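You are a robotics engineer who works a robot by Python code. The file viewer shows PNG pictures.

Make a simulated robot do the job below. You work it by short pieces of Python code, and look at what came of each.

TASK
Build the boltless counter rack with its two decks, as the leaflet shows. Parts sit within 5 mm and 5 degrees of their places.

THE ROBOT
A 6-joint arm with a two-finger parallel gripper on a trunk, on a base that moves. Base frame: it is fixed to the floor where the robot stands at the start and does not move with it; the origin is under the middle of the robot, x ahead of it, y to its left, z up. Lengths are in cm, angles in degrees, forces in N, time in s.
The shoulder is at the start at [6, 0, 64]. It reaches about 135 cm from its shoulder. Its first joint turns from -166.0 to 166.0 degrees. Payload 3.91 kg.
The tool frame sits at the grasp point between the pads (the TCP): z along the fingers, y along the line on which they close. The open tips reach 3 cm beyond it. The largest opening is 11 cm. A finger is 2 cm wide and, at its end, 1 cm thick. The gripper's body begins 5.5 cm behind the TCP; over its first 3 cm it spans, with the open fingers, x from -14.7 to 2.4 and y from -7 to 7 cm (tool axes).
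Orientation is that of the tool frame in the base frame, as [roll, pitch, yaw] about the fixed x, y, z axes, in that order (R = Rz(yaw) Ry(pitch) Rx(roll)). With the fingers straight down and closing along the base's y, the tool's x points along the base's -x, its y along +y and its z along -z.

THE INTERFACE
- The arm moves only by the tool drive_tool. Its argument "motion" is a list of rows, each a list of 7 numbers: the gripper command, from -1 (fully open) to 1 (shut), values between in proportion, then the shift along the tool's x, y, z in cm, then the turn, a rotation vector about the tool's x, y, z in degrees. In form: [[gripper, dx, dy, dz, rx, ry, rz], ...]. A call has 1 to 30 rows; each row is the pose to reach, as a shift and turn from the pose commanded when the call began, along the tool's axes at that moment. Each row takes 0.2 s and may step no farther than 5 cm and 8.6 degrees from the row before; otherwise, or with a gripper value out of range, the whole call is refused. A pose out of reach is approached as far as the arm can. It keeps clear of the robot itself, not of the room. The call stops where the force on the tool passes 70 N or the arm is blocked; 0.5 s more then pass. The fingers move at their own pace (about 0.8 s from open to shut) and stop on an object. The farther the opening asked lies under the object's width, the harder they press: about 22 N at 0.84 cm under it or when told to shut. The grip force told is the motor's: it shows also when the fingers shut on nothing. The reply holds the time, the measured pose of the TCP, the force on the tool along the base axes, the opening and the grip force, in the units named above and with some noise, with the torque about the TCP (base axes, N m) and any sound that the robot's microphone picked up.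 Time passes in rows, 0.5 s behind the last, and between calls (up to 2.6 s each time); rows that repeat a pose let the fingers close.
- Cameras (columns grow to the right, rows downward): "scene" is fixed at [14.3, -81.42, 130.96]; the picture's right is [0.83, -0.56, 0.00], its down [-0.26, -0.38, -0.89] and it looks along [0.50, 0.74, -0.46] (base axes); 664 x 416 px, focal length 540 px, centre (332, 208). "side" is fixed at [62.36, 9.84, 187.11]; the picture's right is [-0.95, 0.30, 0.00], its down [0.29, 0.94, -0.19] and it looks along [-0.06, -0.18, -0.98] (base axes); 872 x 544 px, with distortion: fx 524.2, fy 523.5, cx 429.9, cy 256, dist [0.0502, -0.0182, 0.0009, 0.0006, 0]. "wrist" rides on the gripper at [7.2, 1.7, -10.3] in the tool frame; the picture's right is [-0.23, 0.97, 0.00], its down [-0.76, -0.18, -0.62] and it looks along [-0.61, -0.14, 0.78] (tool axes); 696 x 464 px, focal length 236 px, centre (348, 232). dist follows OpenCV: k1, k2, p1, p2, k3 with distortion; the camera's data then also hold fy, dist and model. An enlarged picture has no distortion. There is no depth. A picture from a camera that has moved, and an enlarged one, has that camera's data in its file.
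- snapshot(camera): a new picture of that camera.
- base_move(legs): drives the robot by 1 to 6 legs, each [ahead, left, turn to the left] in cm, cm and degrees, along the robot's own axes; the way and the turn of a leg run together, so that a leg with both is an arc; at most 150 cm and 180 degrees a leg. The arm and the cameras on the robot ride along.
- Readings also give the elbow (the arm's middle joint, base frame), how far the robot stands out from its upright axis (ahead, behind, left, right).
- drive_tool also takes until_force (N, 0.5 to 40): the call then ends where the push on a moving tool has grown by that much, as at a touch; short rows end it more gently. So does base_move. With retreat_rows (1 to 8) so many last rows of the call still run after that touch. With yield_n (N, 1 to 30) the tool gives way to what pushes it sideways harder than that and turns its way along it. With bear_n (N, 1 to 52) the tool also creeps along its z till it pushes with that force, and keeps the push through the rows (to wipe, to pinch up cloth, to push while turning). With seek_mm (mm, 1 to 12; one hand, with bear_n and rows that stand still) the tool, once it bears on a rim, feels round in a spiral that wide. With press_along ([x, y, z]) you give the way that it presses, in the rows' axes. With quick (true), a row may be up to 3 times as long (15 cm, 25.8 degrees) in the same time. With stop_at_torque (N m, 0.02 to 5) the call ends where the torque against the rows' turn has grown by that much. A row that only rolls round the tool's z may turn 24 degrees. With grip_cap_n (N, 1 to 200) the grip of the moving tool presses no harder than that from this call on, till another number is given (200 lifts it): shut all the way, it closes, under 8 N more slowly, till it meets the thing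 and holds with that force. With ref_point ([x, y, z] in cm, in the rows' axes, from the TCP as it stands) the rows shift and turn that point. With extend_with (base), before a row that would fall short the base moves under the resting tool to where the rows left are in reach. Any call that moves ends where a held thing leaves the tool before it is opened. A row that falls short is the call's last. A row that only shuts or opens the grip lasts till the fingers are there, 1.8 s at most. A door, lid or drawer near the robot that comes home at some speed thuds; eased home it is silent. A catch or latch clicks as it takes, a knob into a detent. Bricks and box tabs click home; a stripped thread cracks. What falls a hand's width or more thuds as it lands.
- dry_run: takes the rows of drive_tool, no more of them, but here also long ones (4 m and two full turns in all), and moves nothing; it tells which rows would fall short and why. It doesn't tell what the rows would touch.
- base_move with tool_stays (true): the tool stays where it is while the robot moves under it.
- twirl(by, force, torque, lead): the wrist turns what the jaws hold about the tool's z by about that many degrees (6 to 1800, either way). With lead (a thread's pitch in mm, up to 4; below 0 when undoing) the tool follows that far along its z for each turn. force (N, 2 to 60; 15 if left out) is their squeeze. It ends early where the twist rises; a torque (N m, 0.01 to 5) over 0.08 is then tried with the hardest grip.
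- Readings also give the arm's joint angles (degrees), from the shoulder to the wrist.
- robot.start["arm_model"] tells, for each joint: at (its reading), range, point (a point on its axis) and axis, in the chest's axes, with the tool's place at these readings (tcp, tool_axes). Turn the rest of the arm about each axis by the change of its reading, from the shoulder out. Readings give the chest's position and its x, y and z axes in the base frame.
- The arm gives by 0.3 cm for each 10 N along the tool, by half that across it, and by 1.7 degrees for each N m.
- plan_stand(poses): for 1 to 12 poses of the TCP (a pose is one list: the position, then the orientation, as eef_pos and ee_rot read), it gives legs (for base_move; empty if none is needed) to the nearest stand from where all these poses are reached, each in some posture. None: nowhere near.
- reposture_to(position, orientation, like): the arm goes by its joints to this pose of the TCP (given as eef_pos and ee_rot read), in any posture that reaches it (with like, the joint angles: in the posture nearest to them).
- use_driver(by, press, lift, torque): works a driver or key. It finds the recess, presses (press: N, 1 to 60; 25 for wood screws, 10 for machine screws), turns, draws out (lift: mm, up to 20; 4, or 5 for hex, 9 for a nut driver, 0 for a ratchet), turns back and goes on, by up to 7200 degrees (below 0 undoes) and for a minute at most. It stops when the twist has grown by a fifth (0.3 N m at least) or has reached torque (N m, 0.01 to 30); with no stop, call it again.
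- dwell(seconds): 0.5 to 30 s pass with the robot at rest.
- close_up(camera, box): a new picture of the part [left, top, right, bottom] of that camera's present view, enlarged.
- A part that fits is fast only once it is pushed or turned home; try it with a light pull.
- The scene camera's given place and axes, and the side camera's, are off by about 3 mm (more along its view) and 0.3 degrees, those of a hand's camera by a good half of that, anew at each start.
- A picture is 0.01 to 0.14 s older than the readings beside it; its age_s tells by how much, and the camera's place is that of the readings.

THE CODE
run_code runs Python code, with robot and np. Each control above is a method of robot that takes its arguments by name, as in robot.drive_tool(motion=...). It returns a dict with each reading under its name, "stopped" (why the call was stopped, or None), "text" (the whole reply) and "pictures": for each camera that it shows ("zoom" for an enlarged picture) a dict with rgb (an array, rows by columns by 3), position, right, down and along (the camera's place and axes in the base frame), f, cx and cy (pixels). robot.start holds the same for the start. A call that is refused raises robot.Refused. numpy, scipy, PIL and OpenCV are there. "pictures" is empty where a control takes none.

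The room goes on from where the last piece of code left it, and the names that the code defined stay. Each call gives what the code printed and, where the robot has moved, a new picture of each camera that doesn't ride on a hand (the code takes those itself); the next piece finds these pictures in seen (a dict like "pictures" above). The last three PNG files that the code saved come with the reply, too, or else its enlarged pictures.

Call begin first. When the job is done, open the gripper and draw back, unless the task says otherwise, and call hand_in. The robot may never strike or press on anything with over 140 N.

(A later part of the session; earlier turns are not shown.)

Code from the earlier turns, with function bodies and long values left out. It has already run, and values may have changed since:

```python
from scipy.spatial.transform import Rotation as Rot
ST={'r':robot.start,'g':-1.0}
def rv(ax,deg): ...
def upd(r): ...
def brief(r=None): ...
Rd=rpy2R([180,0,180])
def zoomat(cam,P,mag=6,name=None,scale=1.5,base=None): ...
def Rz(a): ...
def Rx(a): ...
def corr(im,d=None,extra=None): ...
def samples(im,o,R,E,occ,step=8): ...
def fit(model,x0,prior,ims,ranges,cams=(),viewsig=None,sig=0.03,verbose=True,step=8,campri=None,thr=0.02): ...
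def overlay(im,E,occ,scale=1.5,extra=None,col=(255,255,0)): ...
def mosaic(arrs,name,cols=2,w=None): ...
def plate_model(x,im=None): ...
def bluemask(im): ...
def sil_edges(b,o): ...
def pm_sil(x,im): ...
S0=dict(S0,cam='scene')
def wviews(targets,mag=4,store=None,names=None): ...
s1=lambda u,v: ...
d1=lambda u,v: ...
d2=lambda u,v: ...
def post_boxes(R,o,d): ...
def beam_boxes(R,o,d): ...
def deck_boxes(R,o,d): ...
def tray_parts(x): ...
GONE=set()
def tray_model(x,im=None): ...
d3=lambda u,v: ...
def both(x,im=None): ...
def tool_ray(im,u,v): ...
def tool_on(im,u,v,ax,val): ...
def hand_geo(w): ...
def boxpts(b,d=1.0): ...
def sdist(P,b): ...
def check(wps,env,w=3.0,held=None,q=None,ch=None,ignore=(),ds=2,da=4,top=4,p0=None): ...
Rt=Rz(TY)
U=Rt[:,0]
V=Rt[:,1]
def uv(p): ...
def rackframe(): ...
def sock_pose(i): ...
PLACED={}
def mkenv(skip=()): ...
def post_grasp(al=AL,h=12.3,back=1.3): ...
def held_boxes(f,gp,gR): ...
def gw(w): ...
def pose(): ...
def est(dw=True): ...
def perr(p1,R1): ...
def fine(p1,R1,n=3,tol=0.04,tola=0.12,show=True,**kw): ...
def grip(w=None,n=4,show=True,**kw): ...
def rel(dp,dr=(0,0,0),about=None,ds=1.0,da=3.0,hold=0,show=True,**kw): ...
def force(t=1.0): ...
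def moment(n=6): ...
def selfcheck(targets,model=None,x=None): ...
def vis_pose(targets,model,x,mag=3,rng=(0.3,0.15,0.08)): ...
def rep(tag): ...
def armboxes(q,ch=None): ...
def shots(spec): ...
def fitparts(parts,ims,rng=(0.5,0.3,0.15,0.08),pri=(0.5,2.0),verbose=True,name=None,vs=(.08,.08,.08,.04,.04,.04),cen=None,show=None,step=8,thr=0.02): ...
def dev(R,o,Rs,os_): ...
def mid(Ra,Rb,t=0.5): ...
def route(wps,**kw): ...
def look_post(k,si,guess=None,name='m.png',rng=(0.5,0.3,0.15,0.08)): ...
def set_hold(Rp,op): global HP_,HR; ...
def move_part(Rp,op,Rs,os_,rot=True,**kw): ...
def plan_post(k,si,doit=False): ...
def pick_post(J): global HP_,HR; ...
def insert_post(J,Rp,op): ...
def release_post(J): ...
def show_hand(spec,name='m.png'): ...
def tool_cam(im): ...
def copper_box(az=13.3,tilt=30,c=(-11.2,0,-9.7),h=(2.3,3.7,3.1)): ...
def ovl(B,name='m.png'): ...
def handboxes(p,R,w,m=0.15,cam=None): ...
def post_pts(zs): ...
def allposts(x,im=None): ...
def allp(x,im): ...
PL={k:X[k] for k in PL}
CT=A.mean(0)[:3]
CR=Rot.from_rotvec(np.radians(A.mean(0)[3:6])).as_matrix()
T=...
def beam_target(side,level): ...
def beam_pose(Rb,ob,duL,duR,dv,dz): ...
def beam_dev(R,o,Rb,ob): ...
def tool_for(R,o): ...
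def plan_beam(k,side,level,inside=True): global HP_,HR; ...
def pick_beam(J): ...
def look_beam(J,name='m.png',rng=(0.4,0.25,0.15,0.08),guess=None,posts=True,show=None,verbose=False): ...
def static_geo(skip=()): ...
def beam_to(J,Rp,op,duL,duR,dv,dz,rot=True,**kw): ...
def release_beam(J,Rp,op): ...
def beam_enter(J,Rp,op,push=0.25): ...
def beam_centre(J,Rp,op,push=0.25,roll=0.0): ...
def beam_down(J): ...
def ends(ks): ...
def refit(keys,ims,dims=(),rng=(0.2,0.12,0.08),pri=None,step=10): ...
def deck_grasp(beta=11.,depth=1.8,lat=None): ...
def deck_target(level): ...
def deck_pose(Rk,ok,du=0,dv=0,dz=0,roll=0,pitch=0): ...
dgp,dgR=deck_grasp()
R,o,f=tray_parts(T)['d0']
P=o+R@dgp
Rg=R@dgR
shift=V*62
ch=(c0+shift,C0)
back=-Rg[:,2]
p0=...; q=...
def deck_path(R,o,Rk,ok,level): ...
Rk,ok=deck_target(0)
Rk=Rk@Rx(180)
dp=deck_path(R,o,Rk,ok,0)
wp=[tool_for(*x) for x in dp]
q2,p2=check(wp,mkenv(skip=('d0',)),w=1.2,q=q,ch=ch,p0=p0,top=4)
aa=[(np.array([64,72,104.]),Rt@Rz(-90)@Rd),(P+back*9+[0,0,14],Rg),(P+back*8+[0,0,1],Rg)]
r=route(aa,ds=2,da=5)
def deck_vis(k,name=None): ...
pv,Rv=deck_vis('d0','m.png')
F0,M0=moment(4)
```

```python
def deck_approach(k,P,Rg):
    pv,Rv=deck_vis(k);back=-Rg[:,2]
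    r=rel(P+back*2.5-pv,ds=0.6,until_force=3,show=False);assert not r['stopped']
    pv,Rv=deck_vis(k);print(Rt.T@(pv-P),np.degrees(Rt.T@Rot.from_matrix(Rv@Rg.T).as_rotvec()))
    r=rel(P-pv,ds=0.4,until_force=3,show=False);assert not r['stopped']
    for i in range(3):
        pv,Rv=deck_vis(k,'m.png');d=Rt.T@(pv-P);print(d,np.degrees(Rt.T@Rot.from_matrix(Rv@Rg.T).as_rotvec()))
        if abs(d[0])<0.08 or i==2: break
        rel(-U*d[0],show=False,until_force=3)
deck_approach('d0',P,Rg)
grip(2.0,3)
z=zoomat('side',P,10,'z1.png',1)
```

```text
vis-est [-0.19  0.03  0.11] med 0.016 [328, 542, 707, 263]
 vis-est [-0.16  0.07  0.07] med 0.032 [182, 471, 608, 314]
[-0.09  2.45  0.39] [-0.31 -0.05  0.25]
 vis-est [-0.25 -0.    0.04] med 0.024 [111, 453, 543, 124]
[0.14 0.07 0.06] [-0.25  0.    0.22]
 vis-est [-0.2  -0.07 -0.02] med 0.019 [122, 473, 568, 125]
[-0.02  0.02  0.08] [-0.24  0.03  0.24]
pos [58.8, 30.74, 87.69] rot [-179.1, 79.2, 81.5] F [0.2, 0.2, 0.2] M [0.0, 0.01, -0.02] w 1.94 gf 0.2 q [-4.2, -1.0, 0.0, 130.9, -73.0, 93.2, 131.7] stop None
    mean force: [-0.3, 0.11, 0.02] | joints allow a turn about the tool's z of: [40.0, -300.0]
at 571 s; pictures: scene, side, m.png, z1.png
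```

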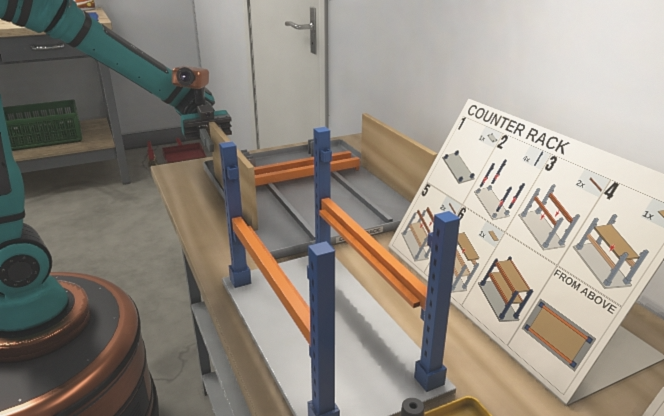

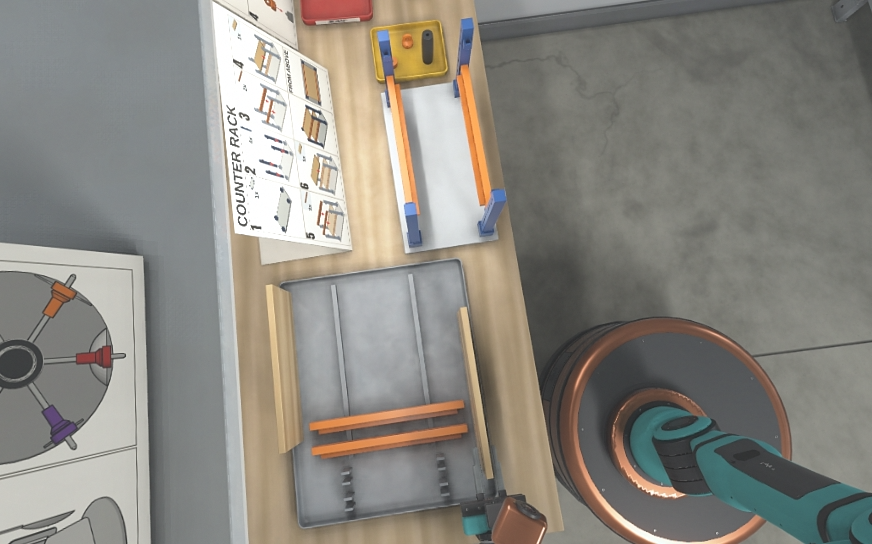

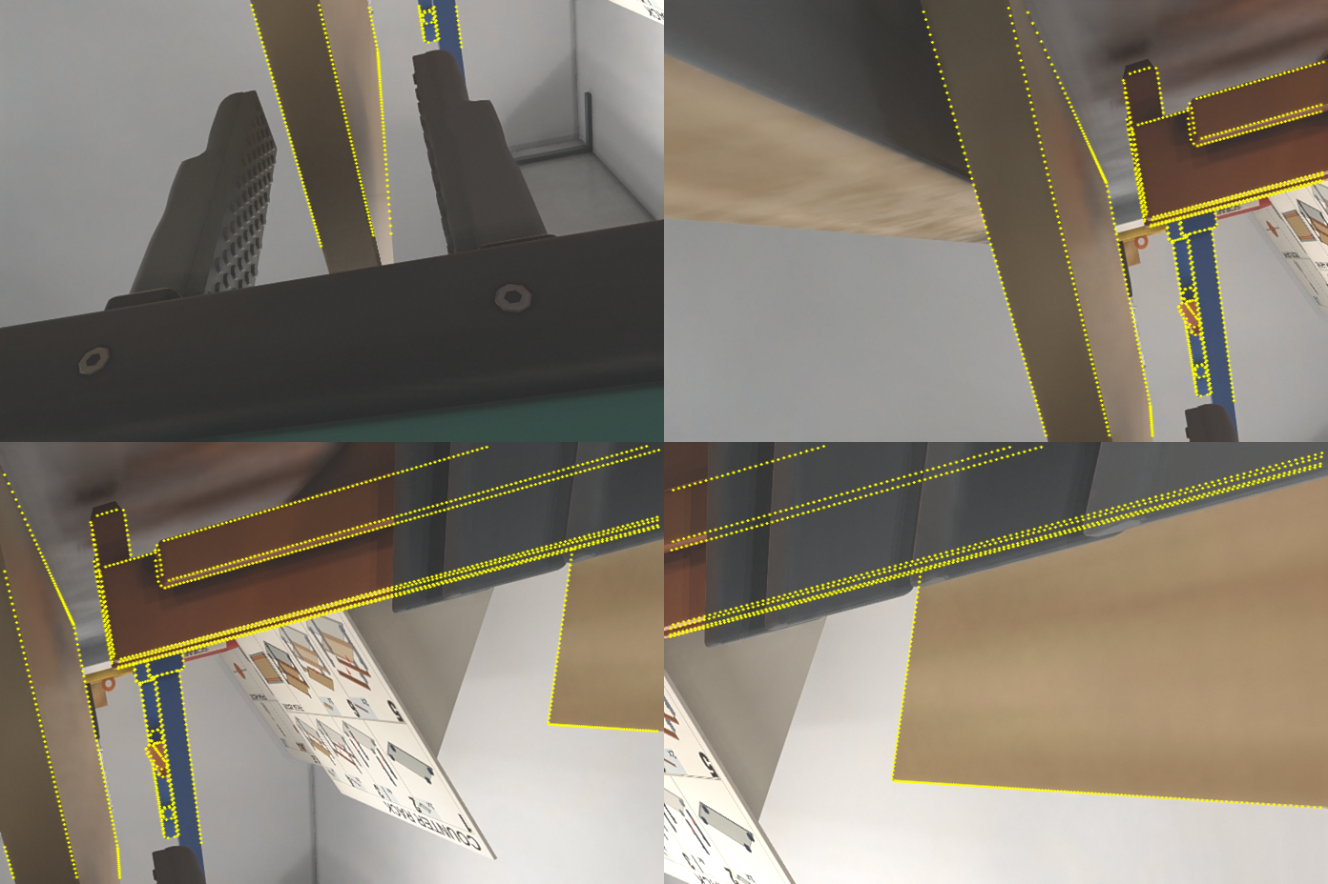

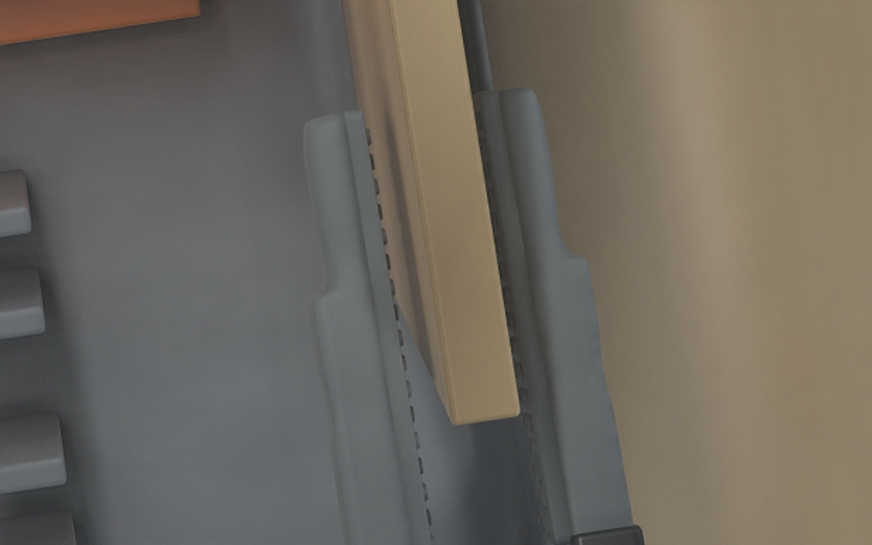

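```python
r=grip(None,5);print(moment(2))
GONE.add('d0');HP_,HR=dgp.copy(),dgR.copy()
def look_deck(k,Rk=None,ok=None,name='m.png',rng=(0.5,0.3,0.15,0.08),guess=None,posts=False,pri=(0.4,1.5),show=(0,1,2,3)):
    p,R=est()
    if guess is None: Rp=R@HR.T;op=p-Rp@HP_
    else: Rp,op=guess
    e1,e2=op+Rp@[12,0,0],op+Rp@[-12,0,0]
    ms=np.linalg.norm(op-S0['position'])/20
    ims=shots([('scene',e1,ms),('scene',e2,ms*0.85),('side',e1,6),('side',e2,6),('wrist',op+Rp@[8,-6,0],2),('wrist',op+Rp@[-8,-6,0],4)])
    parts={k:(Rp,op,deck_boxes)};pr={k:pri}
    if posts:
        for q in ('p0','p1','p2','p3'): parts[q]=PLACED[q]+([0,0,1.5],);pr[q]=(.02,.02,.02,.7,.7,.2)
    out=fitparts(parts,ims,rng=rng,pri=pr,name=name,show=list(show),verbose=False)
    Rp,op,_=out[k];sd=np.array([fit.sd['%s_%d'%(k,j)] for j in range(6)])
    if Rk is not None: print('  deck dev',*dev(Rp,op,Rk,ok),'sd',sd,[len(r) for r in fit.res])
    print('  in hand',Rp.T@(p-op)-dgp,np.degrees(Rot.from_matrix(Rp.T@R@dgR.T).as_rotvec()))
    if posts:
        c=np.array([0,0,21.]);print('  tops',[(q,(Rz(PL['yaw']).T@(out[q][1]+out[q][0]@c-PLACED[q][1]-PLACED[q][0]@c))[:2]) for q in('p0','p1','p2','p3')])
    return Rp,op
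rel([0,0,1.0],ds=0.15,until_force=12)
print(moment(4))
Rp,op=look_deck('d0',R,o,rng=(0.8,0.5,0.3,0.15,0.08))
```

```text
pos [58.76, 30.73, 87.68] rot [178.8, 79.3, 79.5] F [-0.4, -0.3, 0.9] M [0.04, -0.03, 0.0] w 1.19 gf 22.3 q [-4.2, -1.0, 0.0, 131.0, -73.1, 93.2, 132.1] stop None
    mean force: [0.04, 0.31, 0.59] | joints allow a turn about the tool's z of: [40.0, -300.0]
(array([-0.03,  0.03,  0.4 ]), array([ 0.1 , -0.01,  0.01]))
pos [58.61, 30.79, 88.74] rot [179.5, 79.2, 80.2] F [0.1, -0.2, -2.8] M [0.3, -0.05, 0.0] w 1.19 gf 22.4 q [-4.1, -1.7, 0.0, 130.4, -73.1, 93.5, 130.7] stop None
    joints allow a turn about the tool's z of: [40.0, -300.0]
(array([-0.05,  0.22, -2.21]), array([ 0.28, -0.03, -0.02]))
  deck dev [0.01 0.08 0.58] [ 2.08 -0.23 -0.13] sd [0.   0.02 0.02 0.08 0.04 0.02] [353, 561, 363, 153, 623, 686]
  in hand [ 0.1  -0.08  0.07] [ 0.18 -0.24 -2.28]
at 578 s; pictures: scene, side, m.png
```

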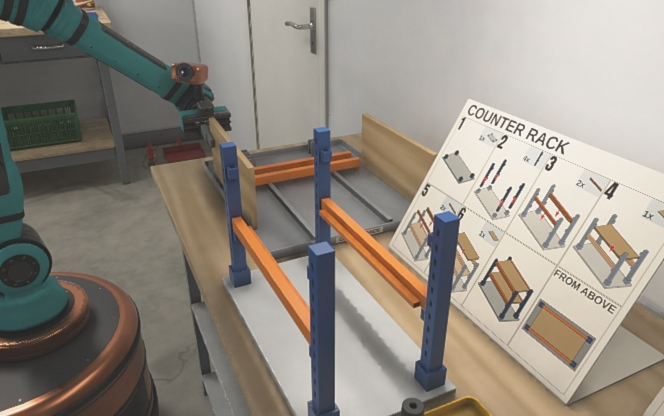

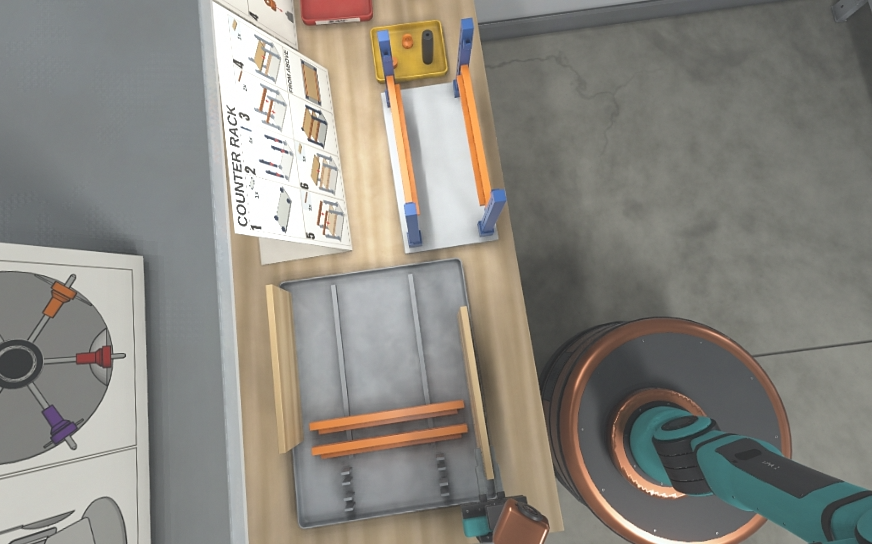

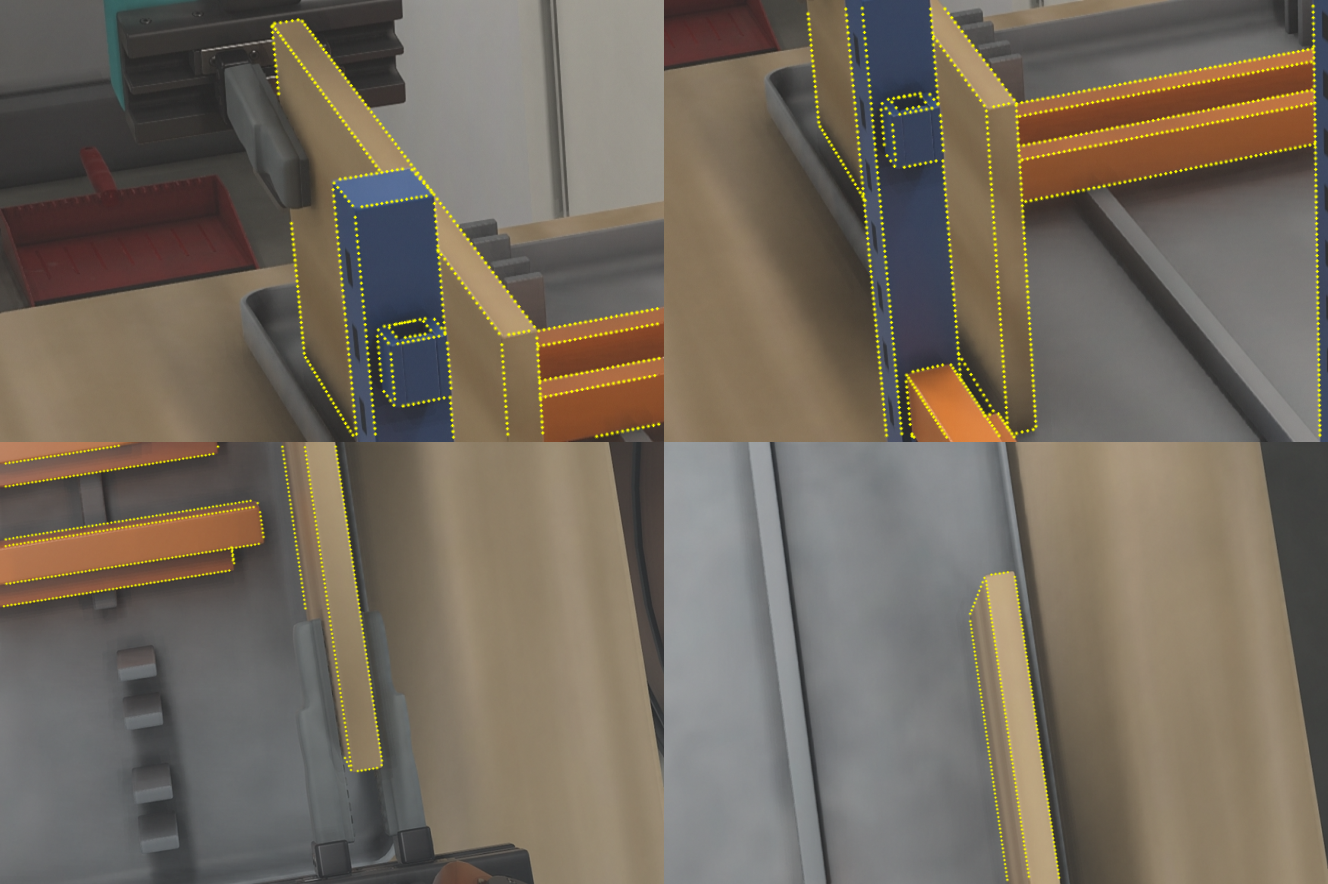

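```python
set_hold(Rp,op)
rel([0,0,1.5],ds=0.4)
Rp,op=look_deck('d0',R,o,rng=(1.0,0.6,0.3,0.15,0.08),name=None);set_hold(Rp,op);print(ST['r']['clock'])
print(moment(6))
Rp,op=look_deck('d0',R,o,rng=(1.0,0.6,0.3,0.15,0.08));set_hold(Rp,op);print(ST['r']['clock'])
```

```text
pos [58.81, 30.95, 90.19] rot [179.6, 79.2, 80.2] F [0.3, 0.1, -2.0] M [0.25, -0.01, -0.03] w 1.19 gf 22.4 q [-4.2, -2.6, 0.0, 129.5, -73.2, 94.1, 129.1] stop None
    joints allow a turn about the tool's z of: [40.0, -300.0]
  deck dev [-0.03  0.35  1.35] [ 5.21 -0.26 -0.14] sd [0.   0.02 0.02 0.08 0.04 0.02] [330, 571, 333, 156, 522, 562]
  in hand [ 0.16 -0.03  0.09] [ 0.1  -0.19 -5.4 ]
580.3
(array([ 0.09, -0.02, -2.5 ]), array([ 0.27, -0.03, -0.01]))
  deck dev [-0.03  0.35  1.35] [ 5.2  -0.27 -0.15] sd [0.   0.02 0.02 0.09 0.04 0.02] [332, 584, 329, 159, 516, 536]
  in hand [ 0.16 -0.03  0.09] [ 0.12 -0.18 -5.42]
584.4
at 584 s; pictures: scene, side, m.png
```

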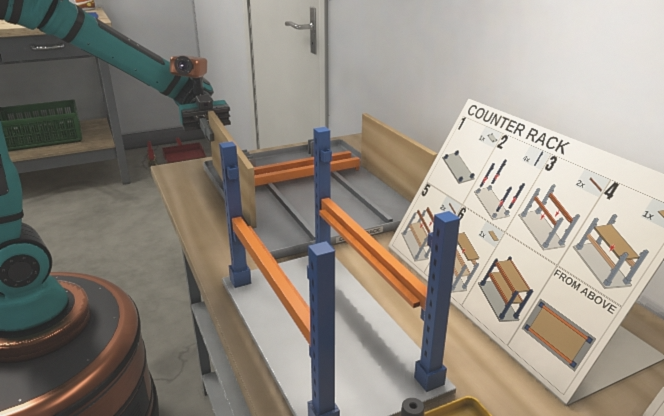

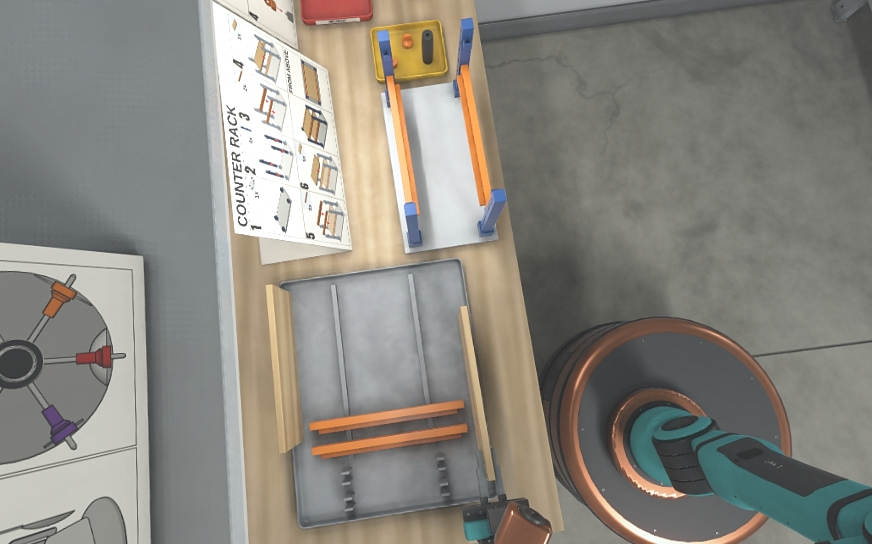

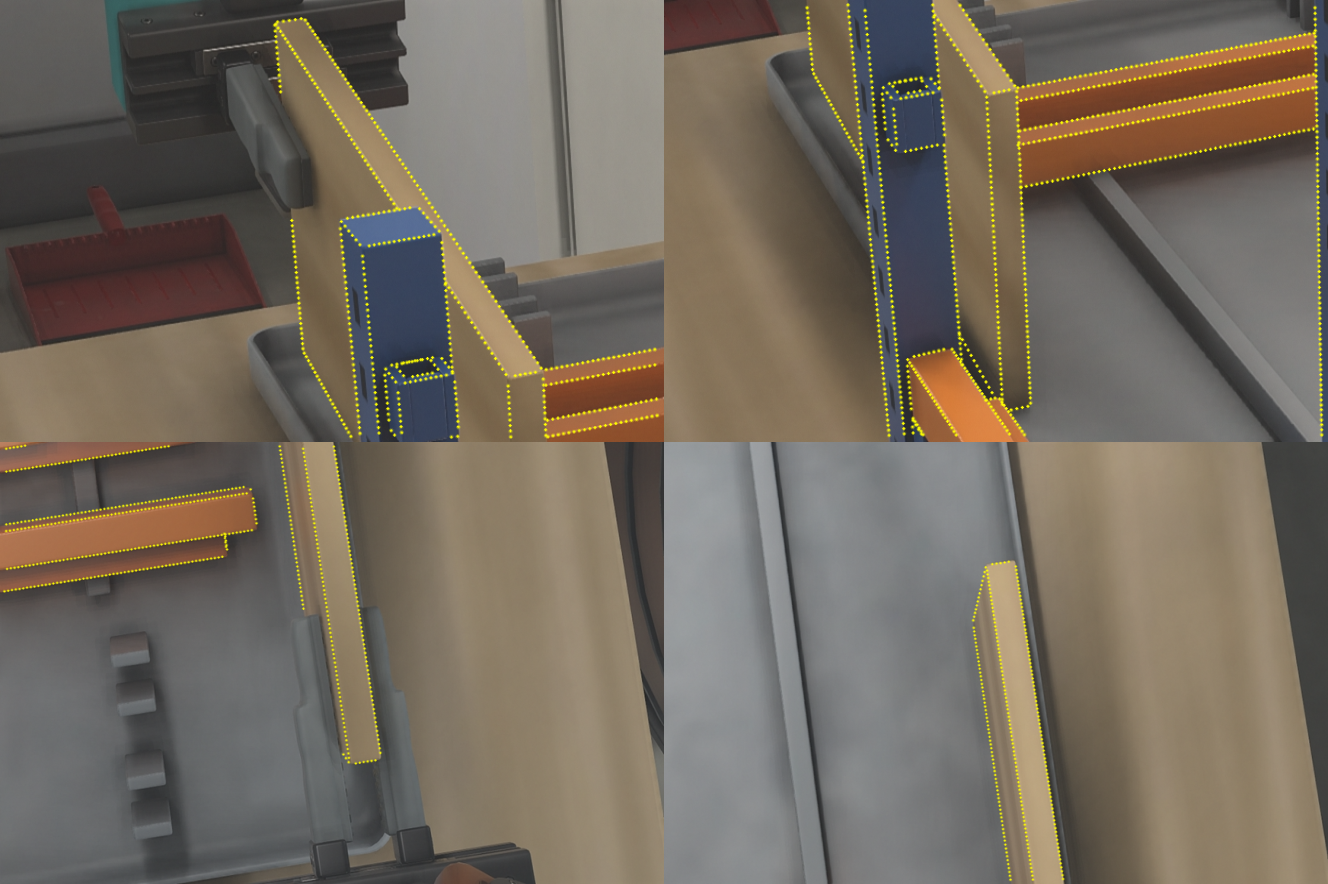

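```python
def corner_of(Rp,op,sgn): return op+Rp@[-T['dL']/2,-T['dW']/2,sgn*T['dT']/2]
C=corner_of(Rp,op,1);print('corner',uv(C))
p,Rn=pose();ax=Rp[:,2]
dpit=13.0;drel=7.4
p1=C+rv(ax,dpit)@(p-C);R1=rv(ax,dpit-drel)@Rn
Rp1,op1=rv(ax,dpit)@Rp,C+rv(ax,dpit)@(op-C)
hp,hr=Rp1.T@(p1-op1),Rp1.T@R1
print(hp,np.degrees(Rot.from_matrix(hr@dgR.T).as_rotvec()))
q,p0=check([(p1,R1)],mkenv(),w=1.2)
wp=[]
for th in (20,40,55,68):
    dR=rv(Rp1[:,0],th);wp.append((C+dR@(p1-C),dR@R1))
wp.append((wp[-1][0]+[0,0,5],wp[-1][1]))
check(wp,mkenv(),w=1.2,q=q,p0=p0,held=held_boxes(deck_boxes,hp,hr),top=5);
```

```text
corner [53.58 13.13 78.6 ]
[13.07  2.48  0.09] [  0.11  -0.19 -12.82]
  [58.2 27.7 96. ] q [  0  -7 125 -71  90 119] mg 19 st 2.4 [(4.15, 'rimL', 'cam'), (4.42, 'rimN', 'cam'), (5.6, 'combs', 'cam'), (5.8, 'table', 'cam')]
  [61.4 27.3 95.6] q [  0  -4 122 -72  89 100] mg 22 st 3.3 [(-0.13, 'trayfloor', 'held'), (0.07, 'table', 'held'), (0.42, 'rimN', 'held'), (2.33, 'b2.0', 'held'), (3.5, 'b3.0', 'held')]
  [64.2 27.3 94.3] q [  0  -1 121 -72  88  81] mg 25 st 3.1 [(-0.12, 'trayfloor', 'held'), (0.08, 'table', 'held'), (0.48, 'rimN', 'held'), (2.37, 'b2.0', 'held'), (3.53, 'b3.0', 'held')]
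  [66.  27.6 92.7] q [  0   1 120 -72  88  68] mg 27 st 3.4 [(-0.05, 'trayfloor', 'held'), (0.15, 'table', 'held'), (0.7, 'rimN', 'held'), (2.42, 'b2.0', 'held'), (3.59, 'b3.0', 'held')]
  [67.2 27.9 91. ] q [  0   3 120 -71  87  56] mg 27 st 2.9 [(-0.03, 'trayfloor', 'held'), (0.17, 'table', 'held'), (0.93, 'rimN', 'held'), (2.32, 'b2.0', 'held'), (3.61, 'b3.0', 'held')]
  [67.2 27.9 96. ] q [  0   1 117 -71  89  51] mg 26 st 1.7 [(1.41, 'rimN', 'held'), (1.67, 'trayfloor', 'held'), (1.87, 'table', 'held'), (3.78, 'b2.0', 'held'), (5.1, 'b3.0', 'held')]
at 584 s; pictures: none, as the robot has not moved
```

```python
ax=Rp[:,2]
r=rel([0,0,0],ax*12.0,about=C,da=1.0,until_force=6)
print(moment(3))
Rp,op=look_deck('d0',R,o,rng=(0.6,0.3,0.15,0.08));set_hold(Rp,op)
C=corner_of(Rp,op,1);print('corner',uv(C))
p1,R1=pose();wp=[]
for th in (20,40,55,68):
    dR=rv(Rp[:,0],th);wp.append((C+dR@(p1-C),dR@R1))
wp.append((wp[-1][0]+[0,0,5],wp[-1][1]))
check(wp,mkenv(),w=1.2,held=held_boxes(deck_boxes,HP_,HR),top=6);
```

```text
pos [58.29, 27.95, 95.6] rot [179.7, 67.4, 80.6] F [0.8, -0.6, -2.2] M [0.12, -0.01, 0.03] w 1.19 gf 22.2 q [0.7, -8.0, 0.0, 123.9, -66.0, 87.3, 117.2] stop None
    joints allow a turn about the tool's z of: [50.0, -290.0]
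(array([-0.17, -0.35, -2.34]), array([ 0.18, -0.03,  0.02]))
  deck dev [-0.01 -1.63  4.11] [17.19 -0.43  0.06] sd [0.01 0.02 0.02 0.1  0.04 0.03] [211, 628, 384, 177, 311, 208]
  in hand [ 0.06 -0.02  0.18] [ 0.04 -0.21 -5.45]
corner [53.68 13.12 78.61]
  [61.5 27.5 95.2] q [  1  -4 120 -66  89  98] mg 24 st 3.2 [(-0.12, 'trayfloor', 'held'), (0.08, 'table', 'held'), (0.5, 'rimN', 'held'), (2.1, 'b2.0', 'held'), (3.17, 'b3.0', 'held'), (3.73, 'b2.2', 'held')]
  [64.4 27.5 93.8] q [  1   0 118 -66  90  80] mg 25 st 3.0 [(-0.11, 'trayfloor', 'held'), (0.09, 'table', 'held'), (0.57, 'rimN', 'held'), (2.14, 'b2.0', 'held'), (3.21, 'b3.0', 'held'), (3.76, 'b2.2', 'held')]
  [66.1 27.8 92.2] q [  1   3 117 -66  91  66] mg 24 st 3.3 [(-0.04, 'trayfloor', 'held'), (0.16, 'table', 'held'), (0.79, 'rimN', 'held'), (2.18, 'b2.0', 'held'), (3.26, 'b3.0', 'held'), (3.82, 'b2.2', 'held')]
  [67.3 28.1 90.5] q [  0   5 117 -67  91  56] mg 24 st 2.7 [(-0.02, 'trayfloor', 'held'), (0.18, 'table', 'held'), (1.02, 'rimN', 'held'), (2.05, 'b2.0', 'held'), (3.28, 'b3.0', 'held'), (3.67, 'combs', 'body')]
  [67.3 28.1 95.5] q [  0   3 114 -67  93  51] mg 22 st 1.6 [(1.51, 'rimN', 'held'), (1.68, 'trayfloor', 'held'), (1.88, 'table', 'held'), (3.51, 'b2.0', 'held'), (4.76, 'b3.0', 'held'), (5.34, 'combs', 'body')]
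at 590 s; pictures: scene, side, m.png
```

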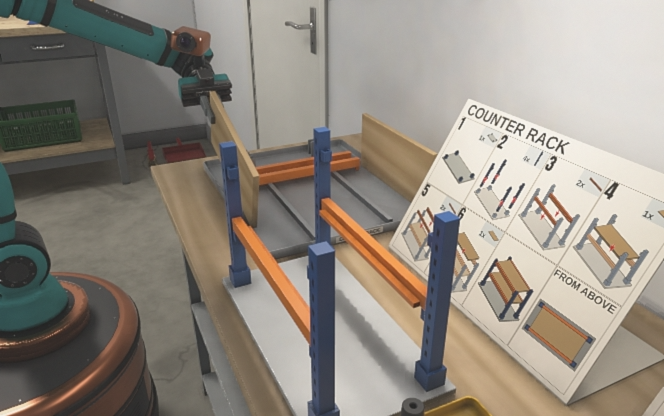

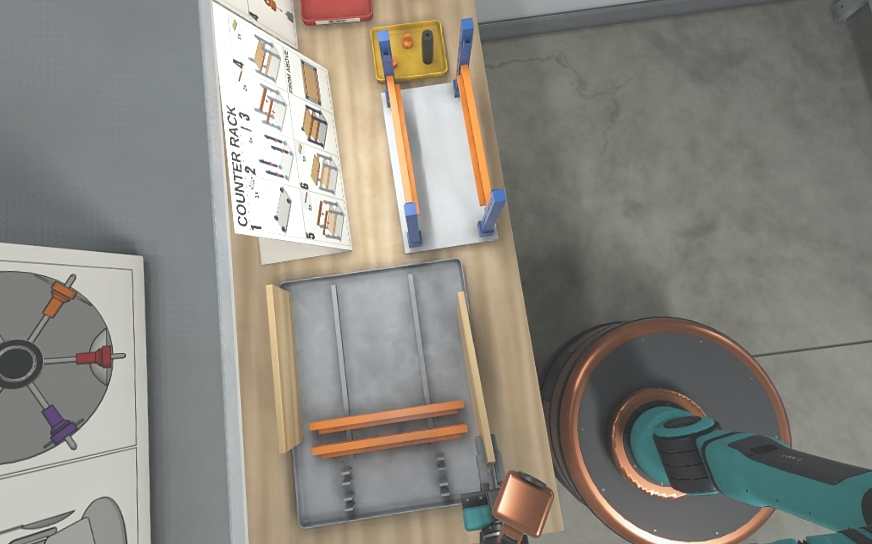

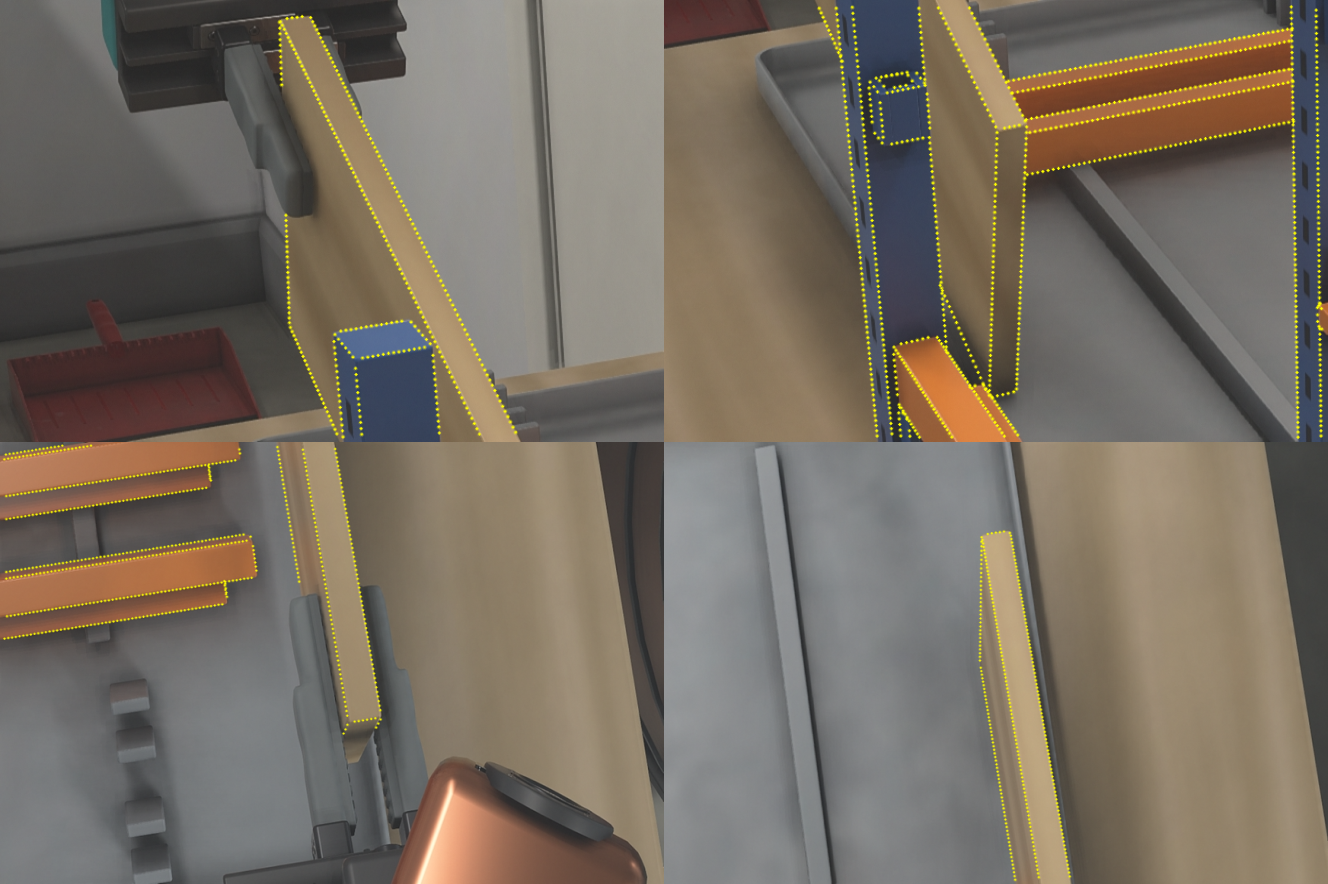

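```python
ax=Rp[:,0]
r=rel([0,0,0.1],ax*35.0,about=C,da=2.0,until_force=6);assert not r['stopped']
print(moment(2));est()
r=rel([0,0,0.2],ax*33.0,about=C+[0,0,0.1],da=2.0,until_force=6);assert not r['stopped']
Rp,op=look_deck('d0',rng=(0.8,0.5,0.3,0.15,0.08),name=None);set_hold(Rp,op);print('corner',uv(corner_of(Rp,op,1)))
rel([0,0,1.5],ds=0.3,show=False)
print(moment(4))
Rp,op=look_deck('d0',rng=(0.8,0.5,0.3,0.15,0.08));set_hold(Rp,op);print('corner',uv(corner_of(Rp,op,1)))
```

```text
pos [63.64, 27.36, 94.23] rot [-124.0, 48.6, 140.6] F [0.2, 0.1, -1.5] M [-0.06, 0.07, -0.04] w 1.19 gf 21.9 q [1.3, -1.2, 0.0, 118.8, -65.7, 89.4, 83.6] stop None
    joints allow a turn about the tool's z of: [80.0, -250.0]
(array([-0.09,  0.29, -1.36]), array([-0.04,  0.1 , -0.07]))
pos [67.23, 27.89, 90.74] rot [-110.5, 19.4, 158.6] F [0.6, -0.9, -3.6] M [0.36, -0.16, 0.03] w 1.19 gf 22.1 q [0.4, 4.6, 0.0, 117.2, -66.5, 91.1, 55.2] stop None
    joints allow a turn about the tool's z of: [110.0, -220.0]
  in hand [0.   0.19 0.04] [-0.14 -0.21 -5.51]
corner [53.64 13.07 78.76]
(array([-0.33, -0.06, -3.02]), array([ 0.35, -0.12, -0.  ]))
  in hand [0.02 0.1  0.12] [-0.13 -0.16 -5.58]
corner [53.6  13.08 80.18]
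at 605 s; pictures: scene, side, m.png
```

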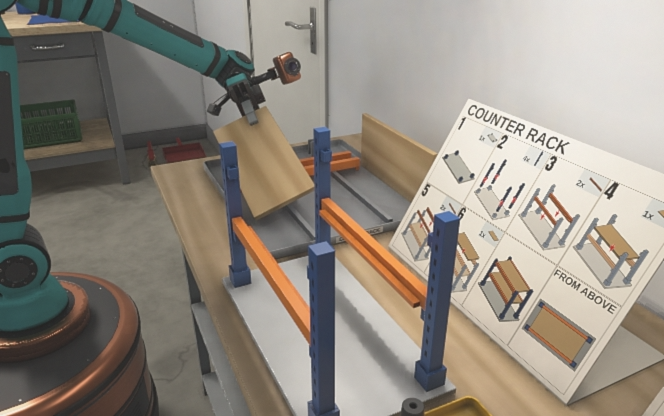

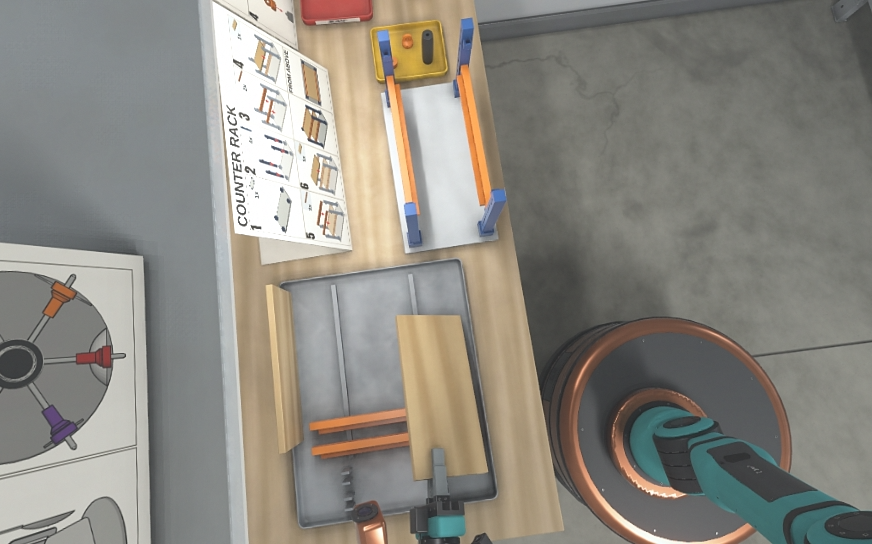

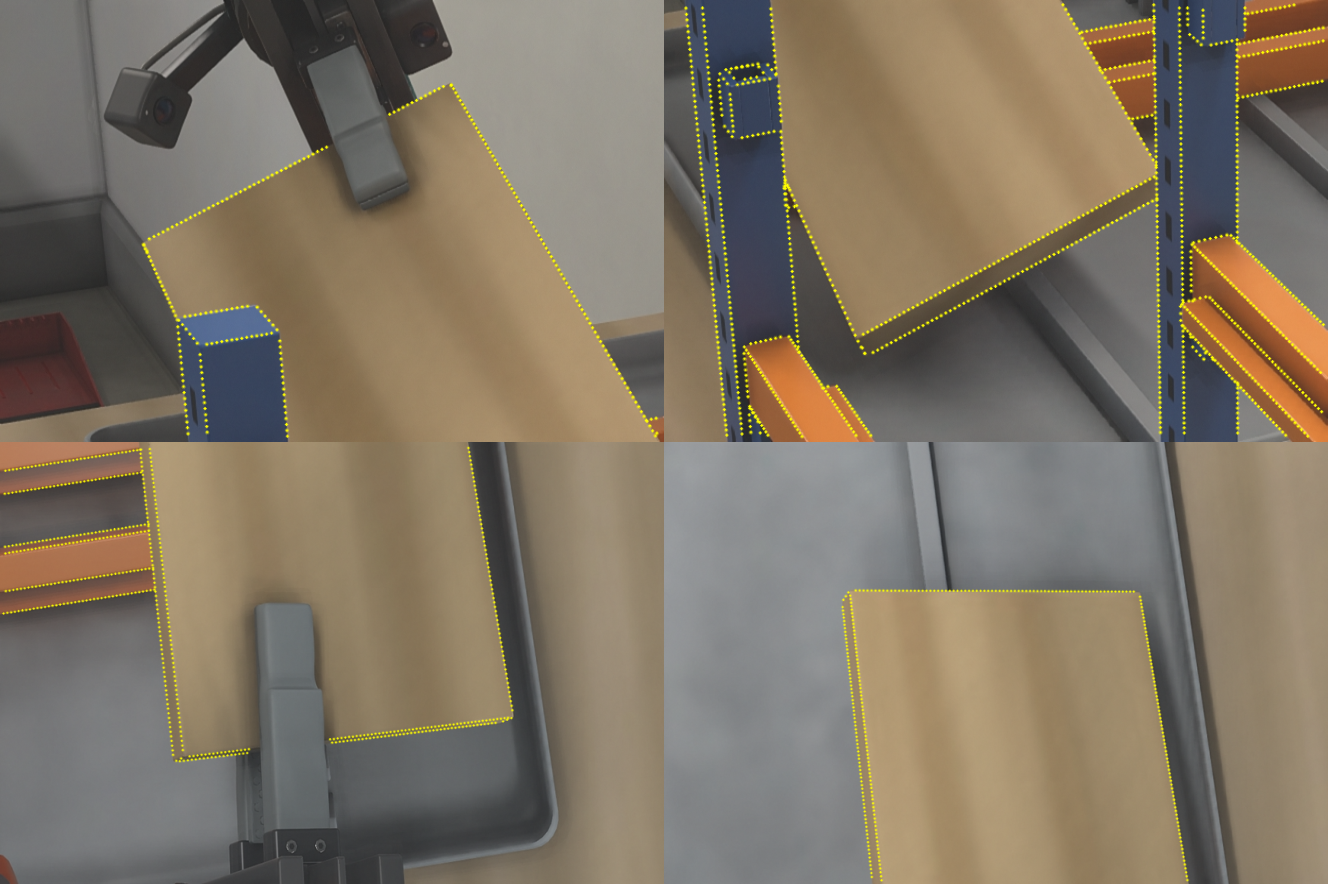

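```python
Rk,ok=deck_target(0);Rk=Rk@Rx(180)
e=lambda **k:deck_pose(Rk,ok,**k)
RO=-24
Rc=e(roll=RO)[0]
dp=[(Rp,op+[0,0,6]),(Rc,np.r_[op[:2],98]),(Rc,np.r_[(op-U*4)[:2],110.5]),e(dz=110.5-ok[2],roll=RO),e(dz=108-ok[2],roll=RO),e(dz=4.1,roll=RO),e(dz=4.1,roll=-5),e(du=-0.2,dz=0.9,roll=-5),e(dz=0.05)]
wp=[tool_for(*x) for x in dp]
check(wp,mkenv(),w=1.2,held=held_boxes(deck_boxes,HP_,HR),top=3)
print('hand');check(wp,mkenv(),w=1.2,top=3);
```

```text
[67.2 28.  98.2] q [  0   2 112 -67  94  48] mg 21 st 2.0 [(2.39, 'rimN', 'held'), (3.58, 'trayfloor', 'held'), (3.78, 'table', 'held')]
  [67.2 28.9 98.9] q [ -2   4 116 -81 102  55] mg 13 st 2.8 [(7.61, 'rimN', 'held'), (9.23, 'trayfloor', 'held'), (9.43, 'table', 'held')]
  [ 63.3  29.5 111.4] q [ -2  -4 111 -83 104  42] mg 11 st 1.9 [(12.0, 'combs', 'body'), (13.3, 'rimL', 'cam'), (13.57, 'rimN', 'cam')]
  [ 53.2 -16.1 111.4] q [ 44   3 103 -97  60  42] mg 12 st 2.1 [(3.75, 'p0.0', 'body'), (3.95, 'p2.0', 'held'), (3.95, 'p3.0', 'held')]
  [ 53.2 -16.1 108.9] q [ 44   4 105 -99  60  44] mg 42 st 1.5 [(1.55, 'p2.0', 'held'), (1.55, 'p3.0', 'held'), (1.8, 'p0.0', 'body')]
  [ 53.2 -16.1  96.2] q [  44    8  114 -106   63   59] mg 33 st 2.1 [(0.33, 'p2.0', 'held'), (0.33, 'p3.0', 'held'), (0.35, 'p0.0', 'held')]
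  [ 53.4 -16.1  95.4] q [  44    9  114 -108   65   42] mg 33 st 3.4 [(0.28, 'p0.0', 'held'), (0.29, 'p2.0', 'held'), (0.29, 'p3.0', 'held')]
  [ 53.2 -16.1  92.2] q [  44   11  116 -109   66   46] mg 31 st 1.8 [(-0.05, 'b1.0', 'held'), (0.29, 'p0.0', 'held'), (0.29, 'p3.0', 'held')]
  [ 53.4 -16.1  91.1] q [  44   11  117 -110   66   42] mg 30 st 1.8 [(0.03, 'b1.0', 'held'), (0.05, 'b0.1', 'held'), (0.05, 'b1.1', 'held')]
hand
  [67.2 28.  98.2] q [  0   2 112 -67  94  48] mg 21 st 2.0 [(7.4, 'combs', 'body'), (9.67, 'b3.0', 'tip1'), (9.96, 'rimL', 'body')]
  [67.2 28.9 98.9] q [ -2   4 116 -81 102  55] mg 13 st 2.8 [(10.22, 'combs', 'body'), (11.52, 'rimL', 'cam'), (11.97, 'rimN', 'cam')]
  [ 63.3  29.5 111.4] q [ -2  -4 111 -83 104  42] mg 11 st 1.9 [(12.0, 'combs', 'body'), (13.3, 'rimL', 'cam'), (13.57, 'rimN', 'cam')]
  [ 53.2 -16.1 111.4] q [ 44   3 103 -97  60  42] mg 12 st 2.1 [(3.75, 'p0.0', 'body'), (6.41, 'p2.0', 'cam'), (7.22, 'p0.1', 'body')]
  [ 53.2 -16.1 108.9] q [ 44   4 105 -99  60  44] mg 42 st 1.5 [(1.8, 'p0.0', 'body'), (5.27, 'p0.1', 'body'), (6.06, 'p2.0', 'cam')]
  [ 53.2 -16.1  96.2] q [  44    8  114 -106   63   59] mg 33 st 2.1 [(1.17, 'p0.0', 'body'), (2.35, 'p0.1', 'fin1'), (3.24, 'b0.0', 'body')]
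  [ 53.4 -16.1  95.4] q [  44    9  114 -108   65   42] mg 33 st 3.4 [(1.16, 'p0.0', 'body'), (3.15, 'b0.0', 'fin1'), (3.25, 'p0.2', 'body')]
  [ 53.2 -16.1  92.2] q [  44   11  116 -109   66   46] mg 31 st 1.8 [(1.28, 'p0.0', 'body'), (2.06, 'b0.1', 'fin1'), (2.85, 'b0.0', 'fin1')]
  [ 53.4 -16.1  91.1] q [  44   11  117 -110   66   42] mg 30 st 1.8 [(1.39, 'p0.0', 'body'), (2.05, 'b0.1', 'fin1'), (2.91, 'p0.2', 'fin1')]
at 605 s; pictures: none, as the robot has not moved
```

```python
r=route(wp[:4],ds=1.2,da=2.5);assert not r['stopped']
Rp,op=look_deck('d0',*e(roll=RO),name=None);set_hold(Rp,op)
def deck_to(Rp,op,rot=(1,1,1),ds=0.4,da=1.0,uf=4,**k):
    Rn,on=e(**k);Rr=Rz(PL['yaw']);dr=np.degrees(Rot.from_matrix(Rn@Rp.T).as_rotvec());dr=Rr@((Rr.T@dr)*np.array(rot))
    r=rel(on-op,dr,about=op,ds=ds,da=da,until_force=uf,show=False);return r
r=deck_to(Rp,op,dz=107.5-ok[2],roll=RO);assert not r['stopped']
Rp,op=look_deck('d0',*e(roll=RO),posts=True);set_hold(Rp,op)
```

```text
pos [53.27, -15.86, 111.38] rot [-91.9, 24.1, 165.8] F [-0.7, 0.1, -2.1] M [0.4, -0.1, 0.02] w 1.19 gf 21.7 q [44.2, 3.0, 0.0, 103.0, -97.5, 60.1, 41.9] stop None
    joints allow a turn about the tool's z of: [130.0, -210.0]
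  deck dev [-0.   -0.01 19.37] [-0.3  -0.24 -0.24] sd [0.01 0.01 0.01 0.03 0.06 0.03] [160, 412, 811, 579, 276, 231]
  in hand [0.25 0.02 0.21] [ 0.14 -0.23 -5.64]
  deck dev [ 0.06  0.03 16.4 ] [-0.02 -0.06 -0.24] sd [0.01 0.01 0.01 0.03 0.07 0.03] [238, 419, 781, 578, 350, 312]
  in hand [0.22 0.05 0.15] [ 0.05 -0.18 -5.67]
  tops [('p0', array([ 0., -0.])), ('p1', array([-0.  , -0.01])), ('p2', array([-0.  , -0.01])), ('p3', array([-0.03, -0.01]))]
at 625 s; pictures: scene, side, m.png
```

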